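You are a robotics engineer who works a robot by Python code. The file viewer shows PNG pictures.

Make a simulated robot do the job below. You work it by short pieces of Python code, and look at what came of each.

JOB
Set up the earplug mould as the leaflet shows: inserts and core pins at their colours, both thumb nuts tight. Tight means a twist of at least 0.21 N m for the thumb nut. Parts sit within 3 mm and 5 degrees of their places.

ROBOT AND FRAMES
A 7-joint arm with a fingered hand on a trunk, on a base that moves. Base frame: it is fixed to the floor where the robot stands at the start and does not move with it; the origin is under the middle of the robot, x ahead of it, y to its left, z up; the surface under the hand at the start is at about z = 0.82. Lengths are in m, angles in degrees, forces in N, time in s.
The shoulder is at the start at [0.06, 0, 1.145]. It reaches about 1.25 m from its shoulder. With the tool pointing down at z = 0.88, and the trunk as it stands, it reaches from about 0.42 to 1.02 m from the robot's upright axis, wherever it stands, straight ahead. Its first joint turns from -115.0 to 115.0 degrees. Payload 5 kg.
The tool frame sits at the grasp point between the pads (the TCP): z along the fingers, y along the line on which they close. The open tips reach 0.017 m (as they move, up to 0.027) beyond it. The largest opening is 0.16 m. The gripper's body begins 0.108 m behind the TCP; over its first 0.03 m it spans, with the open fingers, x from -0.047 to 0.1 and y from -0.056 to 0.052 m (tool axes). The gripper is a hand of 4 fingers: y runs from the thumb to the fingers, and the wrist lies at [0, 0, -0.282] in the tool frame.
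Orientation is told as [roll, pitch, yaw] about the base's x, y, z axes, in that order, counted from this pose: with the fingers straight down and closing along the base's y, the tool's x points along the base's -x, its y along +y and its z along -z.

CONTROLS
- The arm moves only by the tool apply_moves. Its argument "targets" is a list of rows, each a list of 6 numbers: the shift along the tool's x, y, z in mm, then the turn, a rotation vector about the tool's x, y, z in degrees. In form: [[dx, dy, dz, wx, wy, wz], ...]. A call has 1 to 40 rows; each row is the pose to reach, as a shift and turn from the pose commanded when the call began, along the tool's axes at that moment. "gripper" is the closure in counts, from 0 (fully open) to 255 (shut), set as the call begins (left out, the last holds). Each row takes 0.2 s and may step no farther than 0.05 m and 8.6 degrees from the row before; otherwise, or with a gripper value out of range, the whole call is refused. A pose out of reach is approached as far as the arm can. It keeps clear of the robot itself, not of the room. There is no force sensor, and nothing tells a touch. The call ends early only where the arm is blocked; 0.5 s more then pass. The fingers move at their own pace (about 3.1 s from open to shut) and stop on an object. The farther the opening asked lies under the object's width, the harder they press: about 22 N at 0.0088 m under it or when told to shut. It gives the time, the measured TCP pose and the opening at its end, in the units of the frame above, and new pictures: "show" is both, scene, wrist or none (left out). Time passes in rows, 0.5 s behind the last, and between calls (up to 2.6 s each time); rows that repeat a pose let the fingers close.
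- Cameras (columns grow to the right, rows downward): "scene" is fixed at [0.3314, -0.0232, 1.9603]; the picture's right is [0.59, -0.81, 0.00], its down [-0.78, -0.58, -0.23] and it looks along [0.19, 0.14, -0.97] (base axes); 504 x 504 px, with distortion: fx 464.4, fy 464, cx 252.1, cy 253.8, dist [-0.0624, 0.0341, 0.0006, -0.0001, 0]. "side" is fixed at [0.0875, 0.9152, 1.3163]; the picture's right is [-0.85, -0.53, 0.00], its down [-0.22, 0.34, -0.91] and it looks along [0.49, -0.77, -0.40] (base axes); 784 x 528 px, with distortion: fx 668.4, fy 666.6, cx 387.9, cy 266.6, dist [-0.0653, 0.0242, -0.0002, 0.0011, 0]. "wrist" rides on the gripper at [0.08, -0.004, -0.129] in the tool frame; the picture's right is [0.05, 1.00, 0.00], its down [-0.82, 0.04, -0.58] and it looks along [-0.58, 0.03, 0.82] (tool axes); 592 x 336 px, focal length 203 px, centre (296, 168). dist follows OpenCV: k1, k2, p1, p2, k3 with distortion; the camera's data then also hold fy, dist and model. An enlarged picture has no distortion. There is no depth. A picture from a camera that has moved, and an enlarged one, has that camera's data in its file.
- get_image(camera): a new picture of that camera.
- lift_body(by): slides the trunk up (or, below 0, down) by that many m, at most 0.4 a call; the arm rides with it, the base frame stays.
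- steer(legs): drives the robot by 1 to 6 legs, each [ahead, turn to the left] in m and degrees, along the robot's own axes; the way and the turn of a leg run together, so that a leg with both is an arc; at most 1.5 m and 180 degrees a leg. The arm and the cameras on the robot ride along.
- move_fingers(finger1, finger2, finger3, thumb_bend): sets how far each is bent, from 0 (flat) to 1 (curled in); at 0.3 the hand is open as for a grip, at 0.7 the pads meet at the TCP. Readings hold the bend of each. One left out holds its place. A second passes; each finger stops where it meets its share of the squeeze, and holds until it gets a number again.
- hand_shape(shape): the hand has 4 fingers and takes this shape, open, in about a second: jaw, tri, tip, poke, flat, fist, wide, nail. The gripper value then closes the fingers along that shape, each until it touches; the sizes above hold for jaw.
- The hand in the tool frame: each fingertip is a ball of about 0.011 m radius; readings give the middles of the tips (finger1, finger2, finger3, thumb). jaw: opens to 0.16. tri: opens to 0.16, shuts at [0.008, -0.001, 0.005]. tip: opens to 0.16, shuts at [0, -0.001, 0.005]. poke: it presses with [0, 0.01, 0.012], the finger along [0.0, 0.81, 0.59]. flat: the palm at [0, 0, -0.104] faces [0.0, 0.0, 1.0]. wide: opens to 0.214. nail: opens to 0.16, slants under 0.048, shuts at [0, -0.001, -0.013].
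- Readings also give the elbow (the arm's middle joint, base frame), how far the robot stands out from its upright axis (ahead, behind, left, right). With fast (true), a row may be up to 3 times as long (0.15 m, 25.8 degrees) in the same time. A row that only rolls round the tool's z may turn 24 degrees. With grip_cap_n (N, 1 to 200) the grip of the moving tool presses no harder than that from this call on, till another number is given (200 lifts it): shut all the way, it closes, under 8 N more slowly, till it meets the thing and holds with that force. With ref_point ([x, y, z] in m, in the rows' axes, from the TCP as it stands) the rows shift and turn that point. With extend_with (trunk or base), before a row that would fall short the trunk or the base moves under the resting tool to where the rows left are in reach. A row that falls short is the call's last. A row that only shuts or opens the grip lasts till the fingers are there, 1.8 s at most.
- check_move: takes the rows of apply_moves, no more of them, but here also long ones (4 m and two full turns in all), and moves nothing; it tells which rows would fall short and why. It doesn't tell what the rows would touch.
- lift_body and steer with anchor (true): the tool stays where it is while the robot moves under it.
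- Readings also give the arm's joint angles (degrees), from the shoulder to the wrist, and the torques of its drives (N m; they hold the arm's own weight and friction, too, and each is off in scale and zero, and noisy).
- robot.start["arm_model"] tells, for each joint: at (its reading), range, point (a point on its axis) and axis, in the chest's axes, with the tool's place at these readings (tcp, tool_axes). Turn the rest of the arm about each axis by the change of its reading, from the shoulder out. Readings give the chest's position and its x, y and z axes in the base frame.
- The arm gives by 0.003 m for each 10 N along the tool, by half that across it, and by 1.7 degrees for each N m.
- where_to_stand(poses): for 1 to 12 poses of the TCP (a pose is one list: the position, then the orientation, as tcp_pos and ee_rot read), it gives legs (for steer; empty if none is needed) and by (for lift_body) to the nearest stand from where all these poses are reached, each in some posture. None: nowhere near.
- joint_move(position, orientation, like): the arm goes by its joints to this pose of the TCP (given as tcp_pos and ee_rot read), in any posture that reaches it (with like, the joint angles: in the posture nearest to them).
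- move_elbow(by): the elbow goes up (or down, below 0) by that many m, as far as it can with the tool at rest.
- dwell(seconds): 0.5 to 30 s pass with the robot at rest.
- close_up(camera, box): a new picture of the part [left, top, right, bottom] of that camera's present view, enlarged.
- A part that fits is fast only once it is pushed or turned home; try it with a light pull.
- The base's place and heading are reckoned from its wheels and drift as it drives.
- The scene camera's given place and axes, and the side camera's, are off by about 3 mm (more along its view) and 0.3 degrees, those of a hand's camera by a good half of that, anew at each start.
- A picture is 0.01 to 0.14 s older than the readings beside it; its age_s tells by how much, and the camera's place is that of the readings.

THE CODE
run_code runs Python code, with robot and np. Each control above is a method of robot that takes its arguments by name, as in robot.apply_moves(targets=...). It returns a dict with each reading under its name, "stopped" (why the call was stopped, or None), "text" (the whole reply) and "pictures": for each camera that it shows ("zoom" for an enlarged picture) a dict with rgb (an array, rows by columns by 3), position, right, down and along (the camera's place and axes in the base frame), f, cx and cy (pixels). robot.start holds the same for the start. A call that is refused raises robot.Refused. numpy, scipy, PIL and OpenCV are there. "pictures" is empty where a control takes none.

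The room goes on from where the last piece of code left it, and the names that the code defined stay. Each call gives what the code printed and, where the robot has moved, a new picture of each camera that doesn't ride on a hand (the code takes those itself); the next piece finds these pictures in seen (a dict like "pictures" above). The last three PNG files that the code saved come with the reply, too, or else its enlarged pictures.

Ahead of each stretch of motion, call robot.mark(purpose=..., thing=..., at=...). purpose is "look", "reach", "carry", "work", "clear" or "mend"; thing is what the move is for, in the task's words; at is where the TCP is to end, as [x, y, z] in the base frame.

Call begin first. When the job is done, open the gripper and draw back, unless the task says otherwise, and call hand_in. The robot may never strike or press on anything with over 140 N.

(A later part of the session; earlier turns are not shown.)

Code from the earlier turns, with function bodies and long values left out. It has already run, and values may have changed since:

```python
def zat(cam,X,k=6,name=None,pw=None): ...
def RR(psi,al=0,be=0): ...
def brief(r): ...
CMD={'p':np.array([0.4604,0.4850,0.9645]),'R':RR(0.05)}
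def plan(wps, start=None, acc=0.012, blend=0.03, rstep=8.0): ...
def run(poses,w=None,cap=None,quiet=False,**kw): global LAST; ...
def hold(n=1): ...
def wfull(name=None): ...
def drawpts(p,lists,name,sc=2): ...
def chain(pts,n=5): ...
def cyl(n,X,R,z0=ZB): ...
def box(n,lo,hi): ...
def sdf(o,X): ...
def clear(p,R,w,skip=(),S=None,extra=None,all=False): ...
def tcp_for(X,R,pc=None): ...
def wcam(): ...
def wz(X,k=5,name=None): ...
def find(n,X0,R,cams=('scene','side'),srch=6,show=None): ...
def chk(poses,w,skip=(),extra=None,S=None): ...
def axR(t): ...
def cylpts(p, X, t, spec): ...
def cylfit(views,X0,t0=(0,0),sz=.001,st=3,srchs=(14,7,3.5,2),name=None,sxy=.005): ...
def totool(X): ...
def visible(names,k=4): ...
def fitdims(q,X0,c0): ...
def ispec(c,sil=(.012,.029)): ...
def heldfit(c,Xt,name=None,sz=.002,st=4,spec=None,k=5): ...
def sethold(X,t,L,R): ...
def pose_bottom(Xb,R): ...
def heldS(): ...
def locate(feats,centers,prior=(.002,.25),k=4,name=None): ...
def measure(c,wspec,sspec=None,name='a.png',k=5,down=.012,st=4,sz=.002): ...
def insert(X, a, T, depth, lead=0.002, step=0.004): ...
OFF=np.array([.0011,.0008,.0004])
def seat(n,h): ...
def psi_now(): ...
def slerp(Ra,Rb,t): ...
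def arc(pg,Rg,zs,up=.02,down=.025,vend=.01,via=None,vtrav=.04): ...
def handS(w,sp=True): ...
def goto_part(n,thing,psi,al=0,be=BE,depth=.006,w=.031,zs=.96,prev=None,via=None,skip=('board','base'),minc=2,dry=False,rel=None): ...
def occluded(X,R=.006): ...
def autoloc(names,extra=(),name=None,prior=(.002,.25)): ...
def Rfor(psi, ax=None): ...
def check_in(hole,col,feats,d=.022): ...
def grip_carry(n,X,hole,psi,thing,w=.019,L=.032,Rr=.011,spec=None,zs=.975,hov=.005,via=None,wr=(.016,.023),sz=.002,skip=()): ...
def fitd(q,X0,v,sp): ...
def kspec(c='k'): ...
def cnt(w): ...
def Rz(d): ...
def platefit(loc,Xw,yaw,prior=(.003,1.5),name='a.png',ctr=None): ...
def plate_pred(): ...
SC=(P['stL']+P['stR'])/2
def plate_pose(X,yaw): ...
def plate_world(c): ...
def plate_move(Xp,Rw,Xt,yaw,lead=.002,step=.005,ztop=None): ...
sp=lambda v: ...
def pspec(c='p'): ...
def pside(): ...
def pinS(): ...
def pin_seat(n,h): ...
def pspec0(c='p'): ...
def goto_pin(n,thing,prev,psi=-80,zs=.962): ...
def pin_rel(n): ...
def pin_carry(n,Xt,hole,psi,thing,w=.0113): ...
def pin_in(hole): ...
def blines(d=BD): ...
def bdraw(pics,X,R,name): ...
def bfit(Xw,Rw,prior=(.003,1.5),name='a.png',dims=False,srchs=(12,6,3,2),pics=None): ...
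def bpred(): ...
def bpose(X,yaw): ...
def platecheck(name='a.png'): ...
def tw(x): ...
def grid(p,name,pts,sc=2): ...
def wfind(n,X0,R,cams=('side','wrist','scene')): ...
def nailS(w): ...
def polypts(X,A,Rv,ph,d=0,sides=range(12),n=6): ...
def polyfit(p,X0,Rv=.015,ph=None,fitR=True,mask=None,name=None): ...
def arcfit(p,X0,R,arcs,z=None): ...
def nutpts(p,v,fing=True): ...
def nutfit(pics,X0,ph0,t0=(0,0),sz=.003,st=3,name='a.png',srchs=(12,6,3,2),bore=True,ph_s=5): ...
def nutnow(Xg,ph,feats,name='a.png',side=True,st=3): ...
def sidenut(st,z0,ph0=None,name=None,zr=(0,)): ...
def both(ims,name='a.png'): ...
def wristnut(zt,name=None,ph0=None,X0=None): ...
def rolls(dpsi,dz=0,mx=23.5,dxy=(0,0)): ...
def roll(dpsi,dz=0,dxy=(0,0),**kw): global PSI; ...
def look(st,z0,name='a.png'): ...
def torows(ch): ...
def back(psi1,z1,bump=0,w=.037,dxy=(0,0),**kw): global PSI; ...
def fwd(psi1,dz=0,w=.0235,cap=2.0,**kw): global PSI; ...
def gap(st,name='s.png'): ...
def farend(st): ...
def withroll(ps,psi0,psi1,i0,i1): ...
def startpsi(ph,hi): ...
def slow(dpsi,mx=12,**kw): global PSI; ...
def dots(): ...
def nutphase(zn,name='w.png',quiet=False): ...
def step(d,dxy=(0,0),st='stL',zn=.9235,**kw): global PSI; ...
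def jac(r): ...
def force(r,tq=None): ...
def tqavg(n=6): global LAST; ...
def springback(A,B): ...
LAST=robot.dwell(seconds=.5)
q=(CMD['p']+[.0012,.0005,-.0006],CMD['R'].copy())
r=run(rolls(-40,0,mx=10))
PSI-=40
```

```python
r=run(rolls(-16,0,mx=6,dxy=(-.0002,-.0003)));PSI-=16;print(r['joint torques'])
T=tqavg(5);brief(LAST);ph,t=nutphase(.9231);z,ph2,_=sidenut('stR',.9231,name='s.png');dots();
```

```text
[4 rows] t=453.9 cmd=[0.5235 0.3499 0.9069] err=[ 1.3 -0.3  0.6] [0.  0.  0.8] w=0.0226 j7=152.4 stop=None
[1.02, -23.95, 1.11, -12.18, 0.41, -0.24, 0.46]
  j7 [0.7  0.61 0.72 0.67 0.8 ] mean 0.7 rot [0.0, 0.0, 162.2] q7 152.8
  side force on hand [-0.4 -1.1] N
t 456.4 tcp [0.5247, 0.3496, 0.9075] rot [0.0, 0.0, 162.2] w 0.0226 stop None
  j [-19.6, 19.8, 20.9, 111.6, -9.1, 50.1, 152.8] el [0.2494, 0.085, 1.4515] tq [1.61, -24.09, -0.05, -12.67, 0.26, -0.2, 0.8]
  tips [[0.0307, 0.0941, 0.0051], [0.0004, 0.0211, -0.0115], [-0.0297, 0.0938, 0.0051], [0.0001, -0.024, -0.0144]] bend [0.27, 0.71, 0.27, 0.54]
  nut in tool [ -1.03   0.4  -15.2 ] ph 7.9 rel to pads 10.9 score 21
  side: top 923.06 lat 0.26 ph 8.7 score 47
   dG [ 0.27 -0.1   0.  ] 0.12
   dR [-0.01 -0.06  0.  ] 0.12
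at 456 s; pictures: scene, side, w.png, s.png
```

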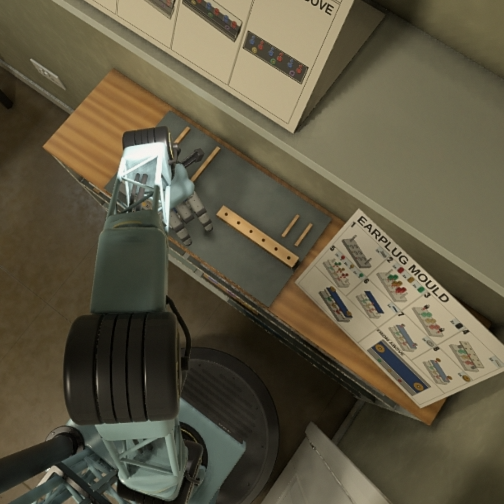

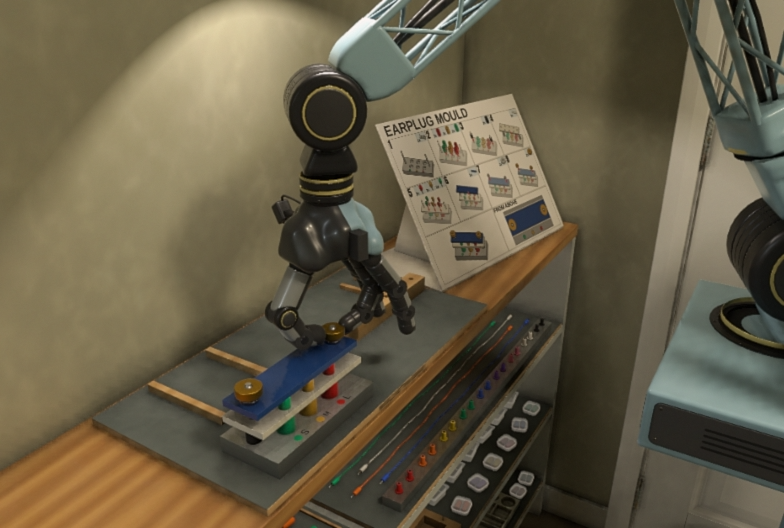

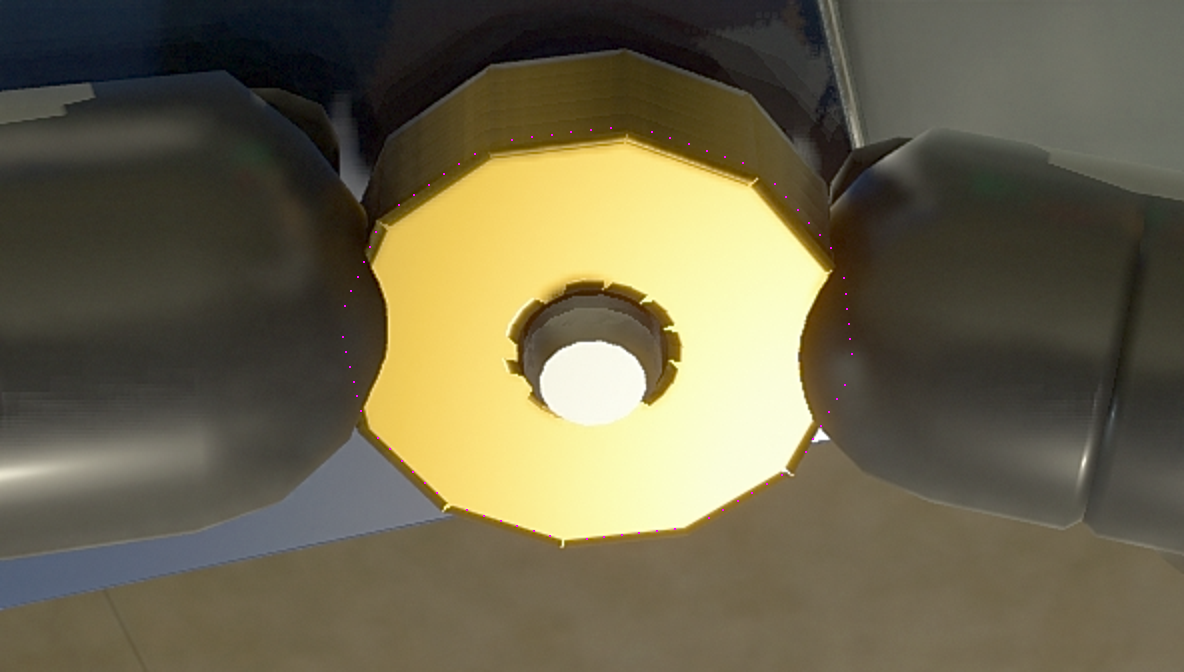

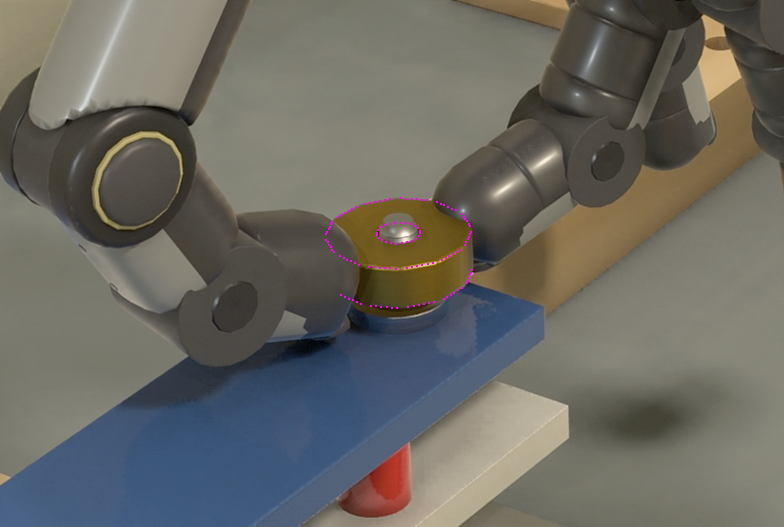

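```python
ps=rolls(-9,0,mx=5);print(robot.check_move(targets=torows(ps))['text'][:60])
r=run(ps);PSI-=9;print(r['joint torques'])
T=tqavg(5);brief(LAST);ph,t=nutphase(.9231);z,ph2,_=sidenut('stR',.9231,name='s.png');dots();A1=wfull()
```

```text
every row is in reach
fingertips at the last pose, as now be
[3 rows] t=457.4 cmd=[0.5235 0.3499 0.9069] err=[ 3.5 -3.1 -0.7] [ 0.09  0.18 -0.  ] w=0.0224 j7=161.0 stop=None
[-2.59, -24.14, 2.66, -11.29, 1.19, -0.08, 0.45]
  j7 [0.6  0.52 0.6  0.47 0.51] mean 0.54 rot [0.0, -0.2, 152.9] q7 161.0
  side force on hand [ 3.6 -5.4] N
t 460.0 tcp [0.5269, 0.3469, 0.9062] rot [0.0, -0.2, 152.9] w 0.0223 stop None
  j [-21.1, 19.7, 18.7, 111.4, -8.0, 50.1, 161.0] el [0.248, 0.0877, 1.4485] tq [-2.6, -24.27, 3.16, -12.47, 1.34, -0.19, 0.51]
  tips [[0.0307, 0.0941, 0.0051], [0.0004, 0.0211, -0.0115], [-0.0297, 0.0938, 0.0051], [0.0003, -0.0239, -0.014]] bend [0.27, 0.71, 0.27, 0.55]
  nut in tool [  0.97   0.07 -15.2 ] ph 8.3 rel to pads -9.7 score 17
  side: top 922.93 lat 0.31 ph 7.1 score 45
   dG [0.2  0.07 0.  ] 0.12
   dR [-0.12  0.1   0.  ] 0.11
at 460 s; pictures: scene, side, w.png, s.png
```

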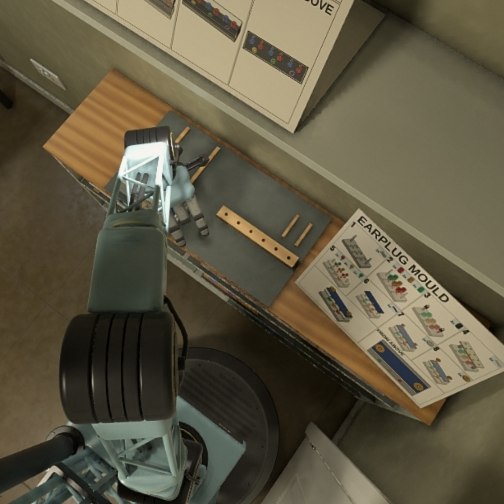

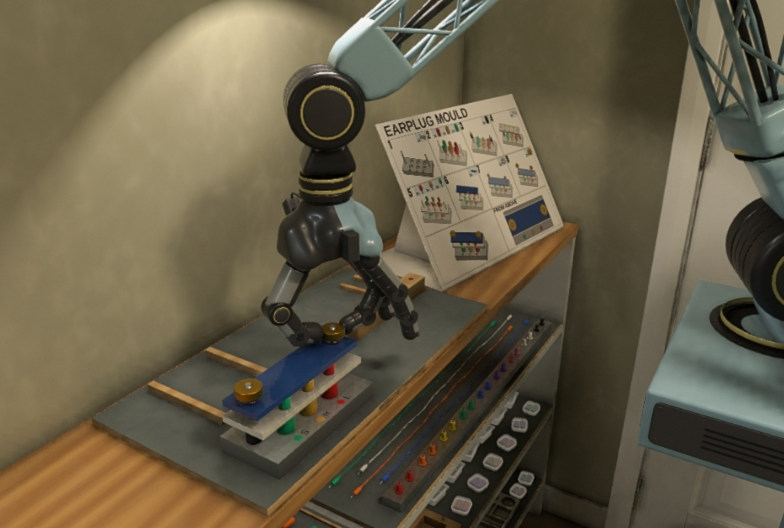

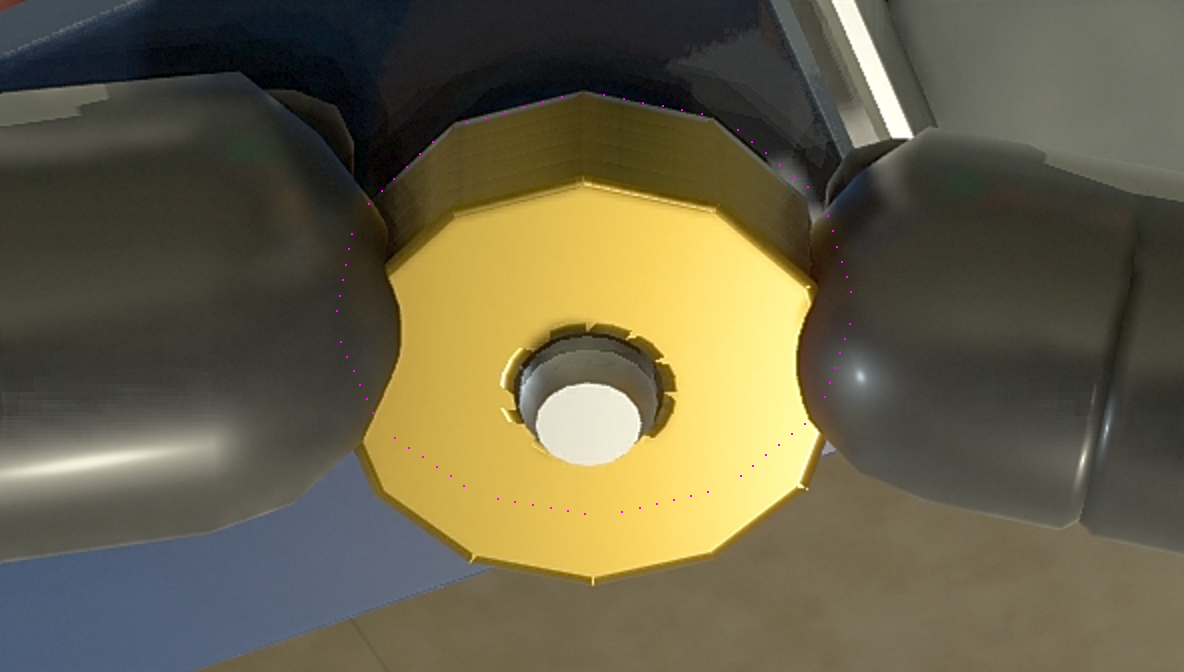

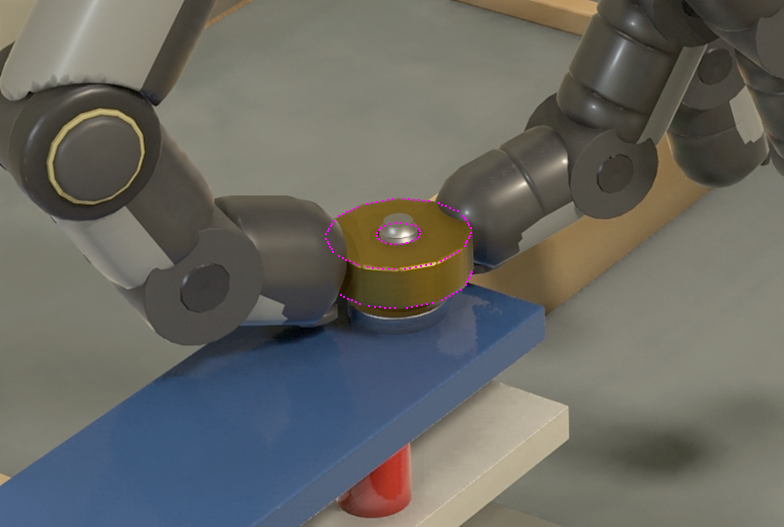

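```python
robot.mark(purpose='clear',thing='thumb nut',at=list(CMD['p']+[0,0,.022]))
r=run(hold(2),w=.039);z,phR,_=sidenut('stR',.9231)
p0=CMD['p'].copy();R_=CMD['R'].copy();Rg=RR(-95);pg=np.array([.5226,.4988,.9072])
ps=plan([(p0+[0,.003,.026],slerp(R_,Rg,.2),.01,.012),(pg+[0,-.003,.026],slerp(R_,Rg,.92),.03,.012),(pg,Rg,.008)],acc=.007)
cl=[clear(p+OFF,R,0,S=nailS(.039)) for p,R in ps];print(cl)
robot.mark(purpose='reach',thing='thumb nut',at=list(pg))
r=run(ps+ps[-1:]);PSI=-95;ph,t=nutphase(.9233);z,ph2,_=sidenut('stL',.9233,name='s.png');z,phR,_=sidenut('stR',.9231)
```

```text
[2 rows] t=461.9 cmd=[0.5235 0.3499 0.9069] err=[ 0.6  0.4 -1.4] [ 0.05  0.09 -0.1 ] w=0.0388 j7=161.4 stop=None
  side: top 922.93 lat 0.26 ph 7.8 score 58
[(2.8, 'blue'), (4.5, 'n1'), (4.6, 'n1'), (7.3, 'n1'), (8.6, 'n1'), (9.4, 'n1'), (8.1, 'stR'), (7.8, 'stR'), (11.6, 'n1'), (18.0, 'n1'), (27.2, 'n1'), (25.8, 'n2'), (21.0, 'n2'), (17.5, 'n2'), (14.5, 'n2'), (13.9, 'n2'), (13.6, 'n2'), (12.5, 'n2'), (9.0, 'n2'), (5.0, 'n2'), (3.9, 'n2'), (2.1, 'blue')]
[23 rows] t=466.8 cmd=[0.5226 0.4988 0.9072] err=[2.1 0.4 0.3] [ 0.01  0.1  -0.1 ] w=0.0388 j7=72.4 stop=None
  nut in tool [ -0.6    0.47 -15.1 ] ph 13.2 rel to pads 3.2 score 20
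  side: top 923.39 lat -0.39 ph 13.3 score 65
  side: top 922.97 lat 0.27 ph 7.2 score 60
at 467 s; pictures: scene, side, w.png, s.png
```

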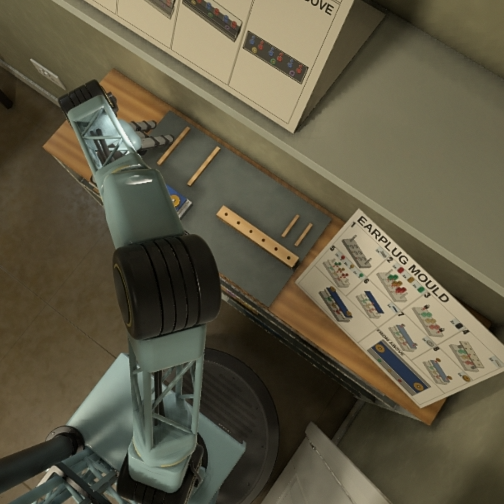

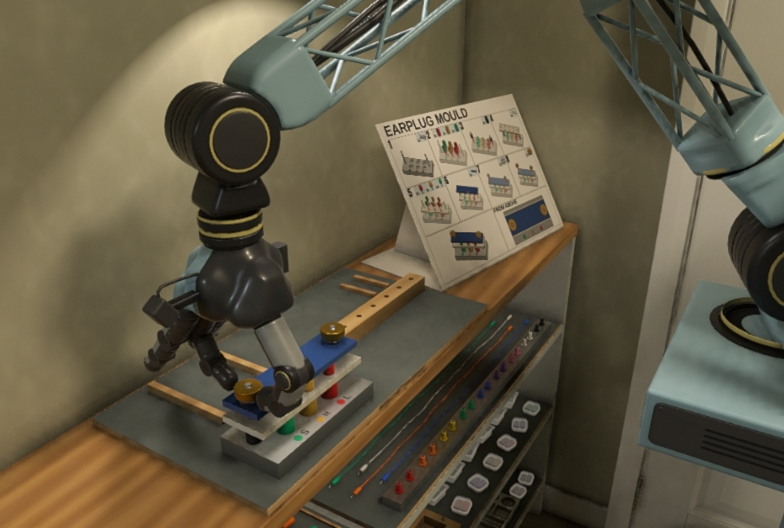

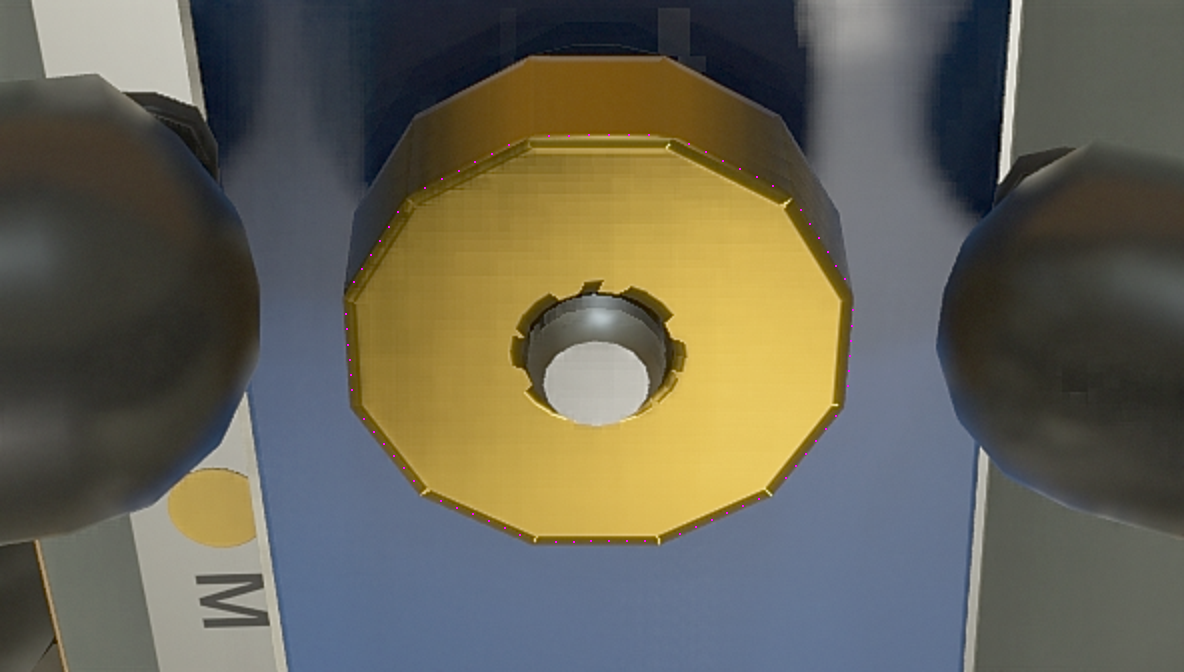

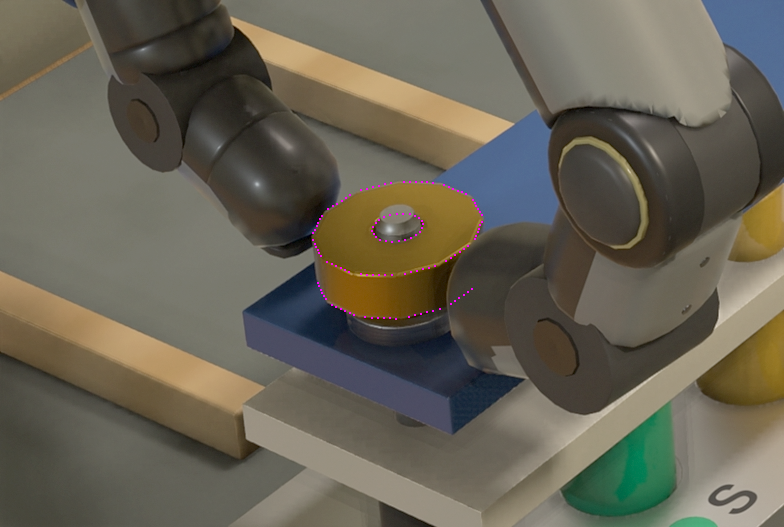

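```python
robot.mark(purpose='work',thing='thumb nut',at=list(CMD['p']))
q=(CMD['p']+[.0007,0,-.0002],CMD['R'].copy())
r=run([q]*15+[(q[0],Rz(a)@q[1]) for a in(-2,-5,-7)],w=0,cap=22);PSI-=7;print(r['joint torques'])
T=tqavg(5);brief(LAST);ph,t=nutphase(.9233);z,ph2,_=sidenut('stL',.9233,name='s.png');dots();A1=wfull()
```

```text
[18 rows] t=471.5 cmd=[0.5233 0.4988 0.907 ] err=[1.8 0.6 0.3] [-0.02 -0.1   0.8 ] w=0.0216 j7=78.5 stop=None
[0.37, -29.95, 4.74, -11.18, 0.54, -0.22, 0.55]
  j7 [0.67 0.78 0.75 0.7  0.73] mean 0.726 rot [0.0, 0.0, -101.2] q7 78.4
  side force on hand [-0.1 -0.9] N
t 474.0 tcp [0.5252, 0.4993, 0.9073] rot [0.0, 0.0, -101.2] w 0.0216 stop None
  j [-18.1, 34.3, 40.7, 95.8, -25.4, 59.4, 78.4] el [0.3435, 0.1236, 1.3878] tq [1.4, -30.61, 4.13, -12.41, 0.24, -0.07, 0.73]
  tips [[0.0306, 0.0949, 0.0035], [-0.0003, 0.0199, -0.0121], [-0.0293, 0.1023, 0.0021], [-0.0001, -0.0249, -0.0142]] bend [0.27, 0.71, 0.19, 0.54]
  nut in tool [ -1.24   0.08 -15.3 ] ph 10.3 rel to pads 7.3 score 22
  side: top 923.22 lat -0.32 ph 12.4 score 52
   dG [0.17 0.11 0.  ] 0.16
   dR [-0.2   0.16  0.  ] 0.13
at 474 s; pictures: scene, side, w.png, s.png
```

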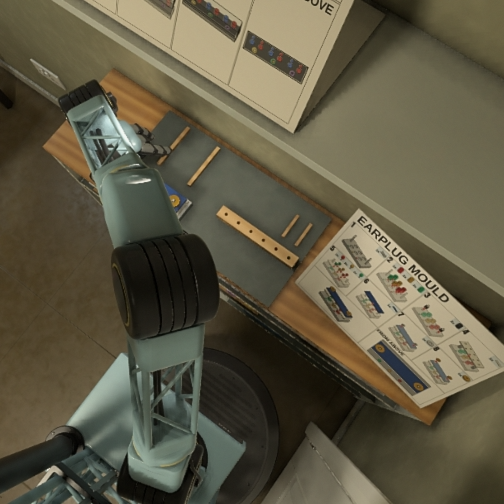

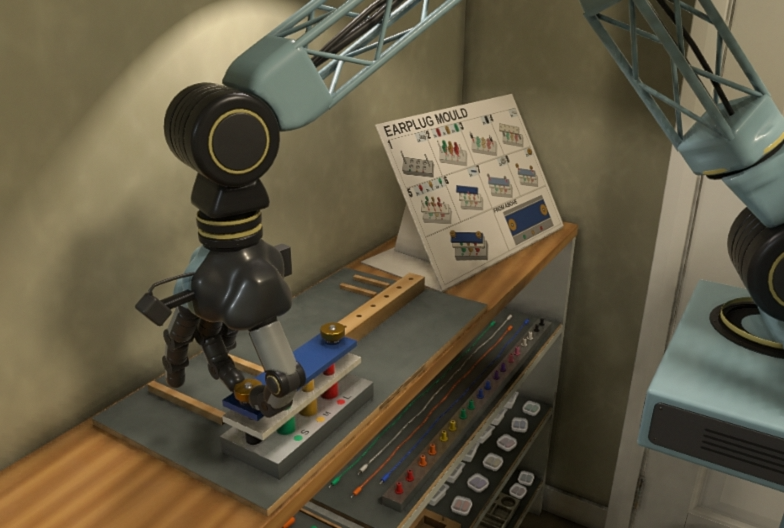

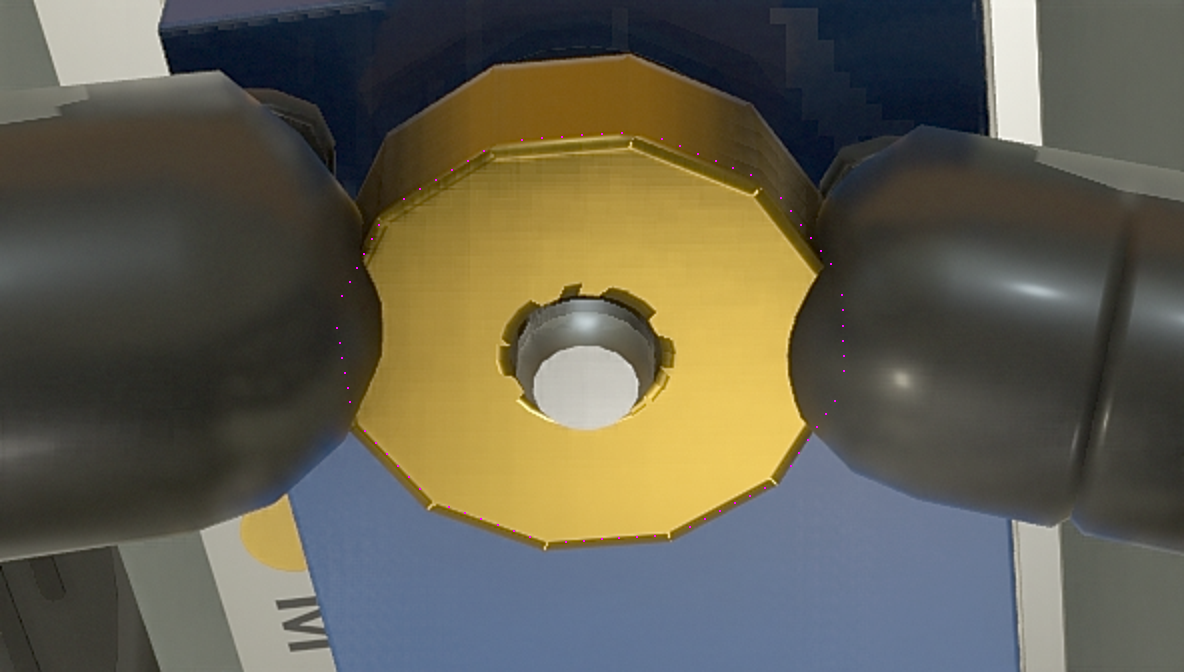

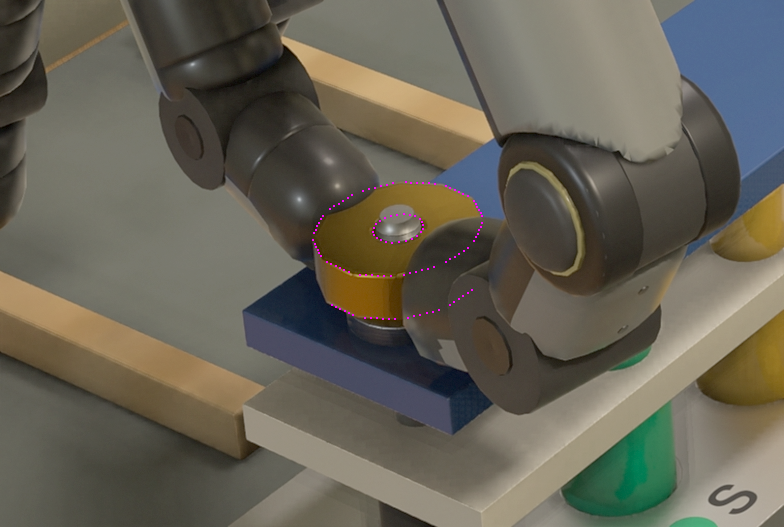

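```python
pf=np.array([.45,.47,1.05]);robot.mark(purpose='clear',thing='thumb nut',at=list(pf))
r=run(hold(2),w=.039);A2=wfull();springback(A1,A2)
p0=CMD['p'].copy();R_=CMD['R'].copy()
ps=plan([(p0+[0,0,.06],R_,.016,.025),(pf,RR(-60),.025)],acc=.006)
k=next(i for i,(p,R) in enumerate(ps) if p[2]>.945)+1
print(robot.check_move(targets=torows(ps))['text'][:40])
run(ps[:k]);r=run(ps[k:],w=.16);r=robot.dwell(seconds=1.);LAST=r;brief(r)
v=platecheck(None);sidenut('stL',.9233);sidenut('stR',.9231);farend('stL');farend('stR');dots()
zat('side',SC-[0,0,.04],4,'s.png');zat('scene',SC-[0,0,.04],5,'t.png');wfull('w.png');
```

```text
[2 rows] t=475.8 cmd=[0.5233 0.4988 0.907 ] err=[1.9 0.6 0.3] [-0.02 -0.1   0.1 ] w=0.0386 j7=78.9 stop=None
  n 138 57 shift [ 1.11 -0.05 -0.14] rot [-0.045  0.049 -0.619] res 0.466 => Nm 0.364
every row is in reach
fingertips at the 
[4 rows] t=477.1 cmd=[0.5231 0.4987 0.9475] err=[ 2.   0.4 -0.1] [-0.02 -0.1   0.1 ] w=0.0386 j7=77.2 stop=None
[10 rows] t=479.6 cmd=[0.45 0.47 1.05] err=[ 0.4 -1.4 -0.1] [-0.12 -0.19 -0.1 ] w=0.1594 j7=38.5 stop=None
t 480.6 tcp [0.4505, 0.4695, 1.0489] rot [0.0, -0.2, -60.2] w 0.1594 stop None
  j [-6.2, 22.9, 57.3, 97.6, -20.5, 70.8, 38.6] el [0.2708, 0.059, 1.4476] tq [1.65, -22.49, 3.51, -13.45, -0.06, 0.03, 0.31]
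  tips [[0.0298, 0.1247, -0.0147], [0.0005, 0.0905, 0.0061], [-0.0304, 0.1247, -0.0157], [0.0002, -0.0924, 0.0041]] bend [0.01, 0.3, 0.01, 0.3]
blue [525.12 424.36 905.26] [0.15 0.63 0.03] res 0.22
  side: top 923.34 lat -0.36 ph 12.3 score 59
  side: top 922.94 lat 0.31 ph 7.3 score 65
  washer w2 top 909.17
  washer w1 top 909.17
   dG [0.17 0.12 0.  ] 0.13
   dR [-0.21  0.16  0.  ] 0.13
at 481 s; pictures: scene, side, s.png, t.png, w.png
```

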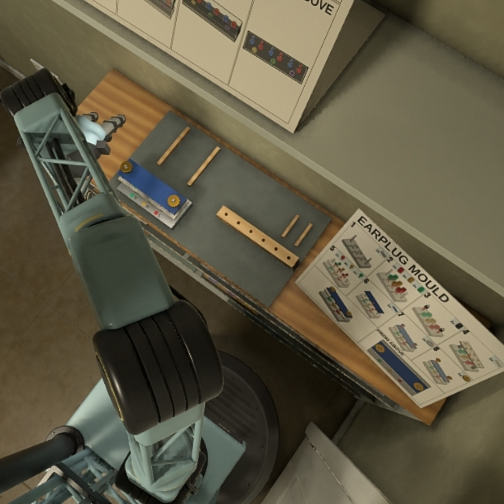

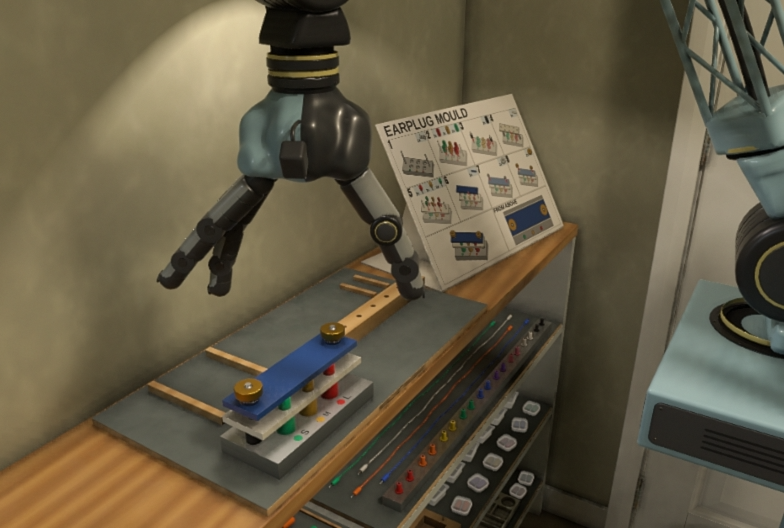

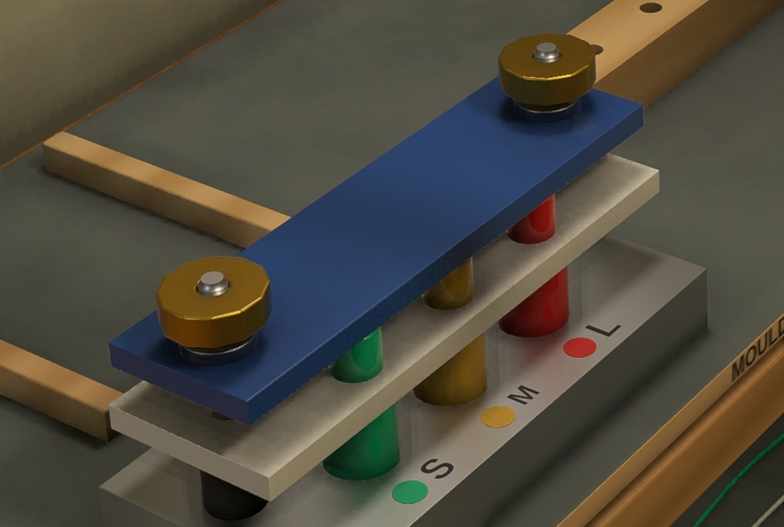

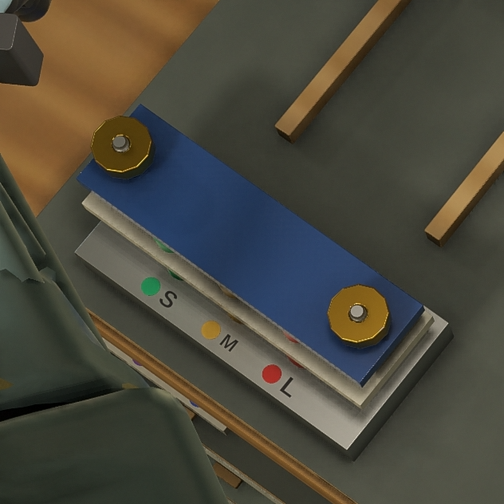

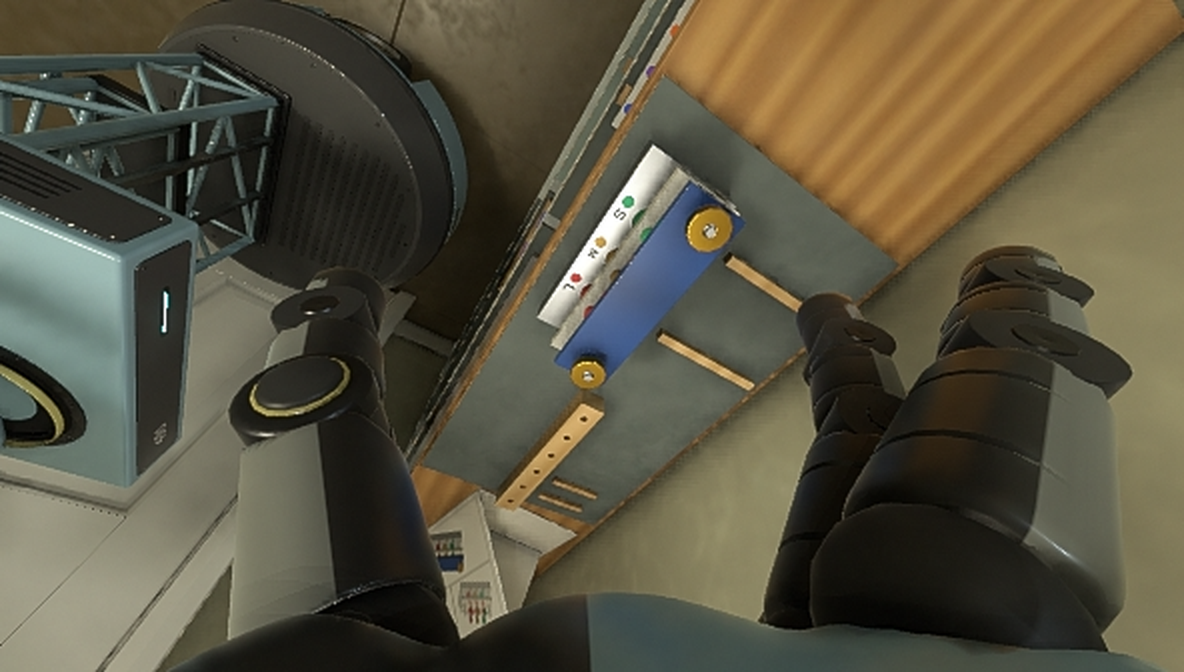

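Request:
hand_in()

```text
Handed in.
```

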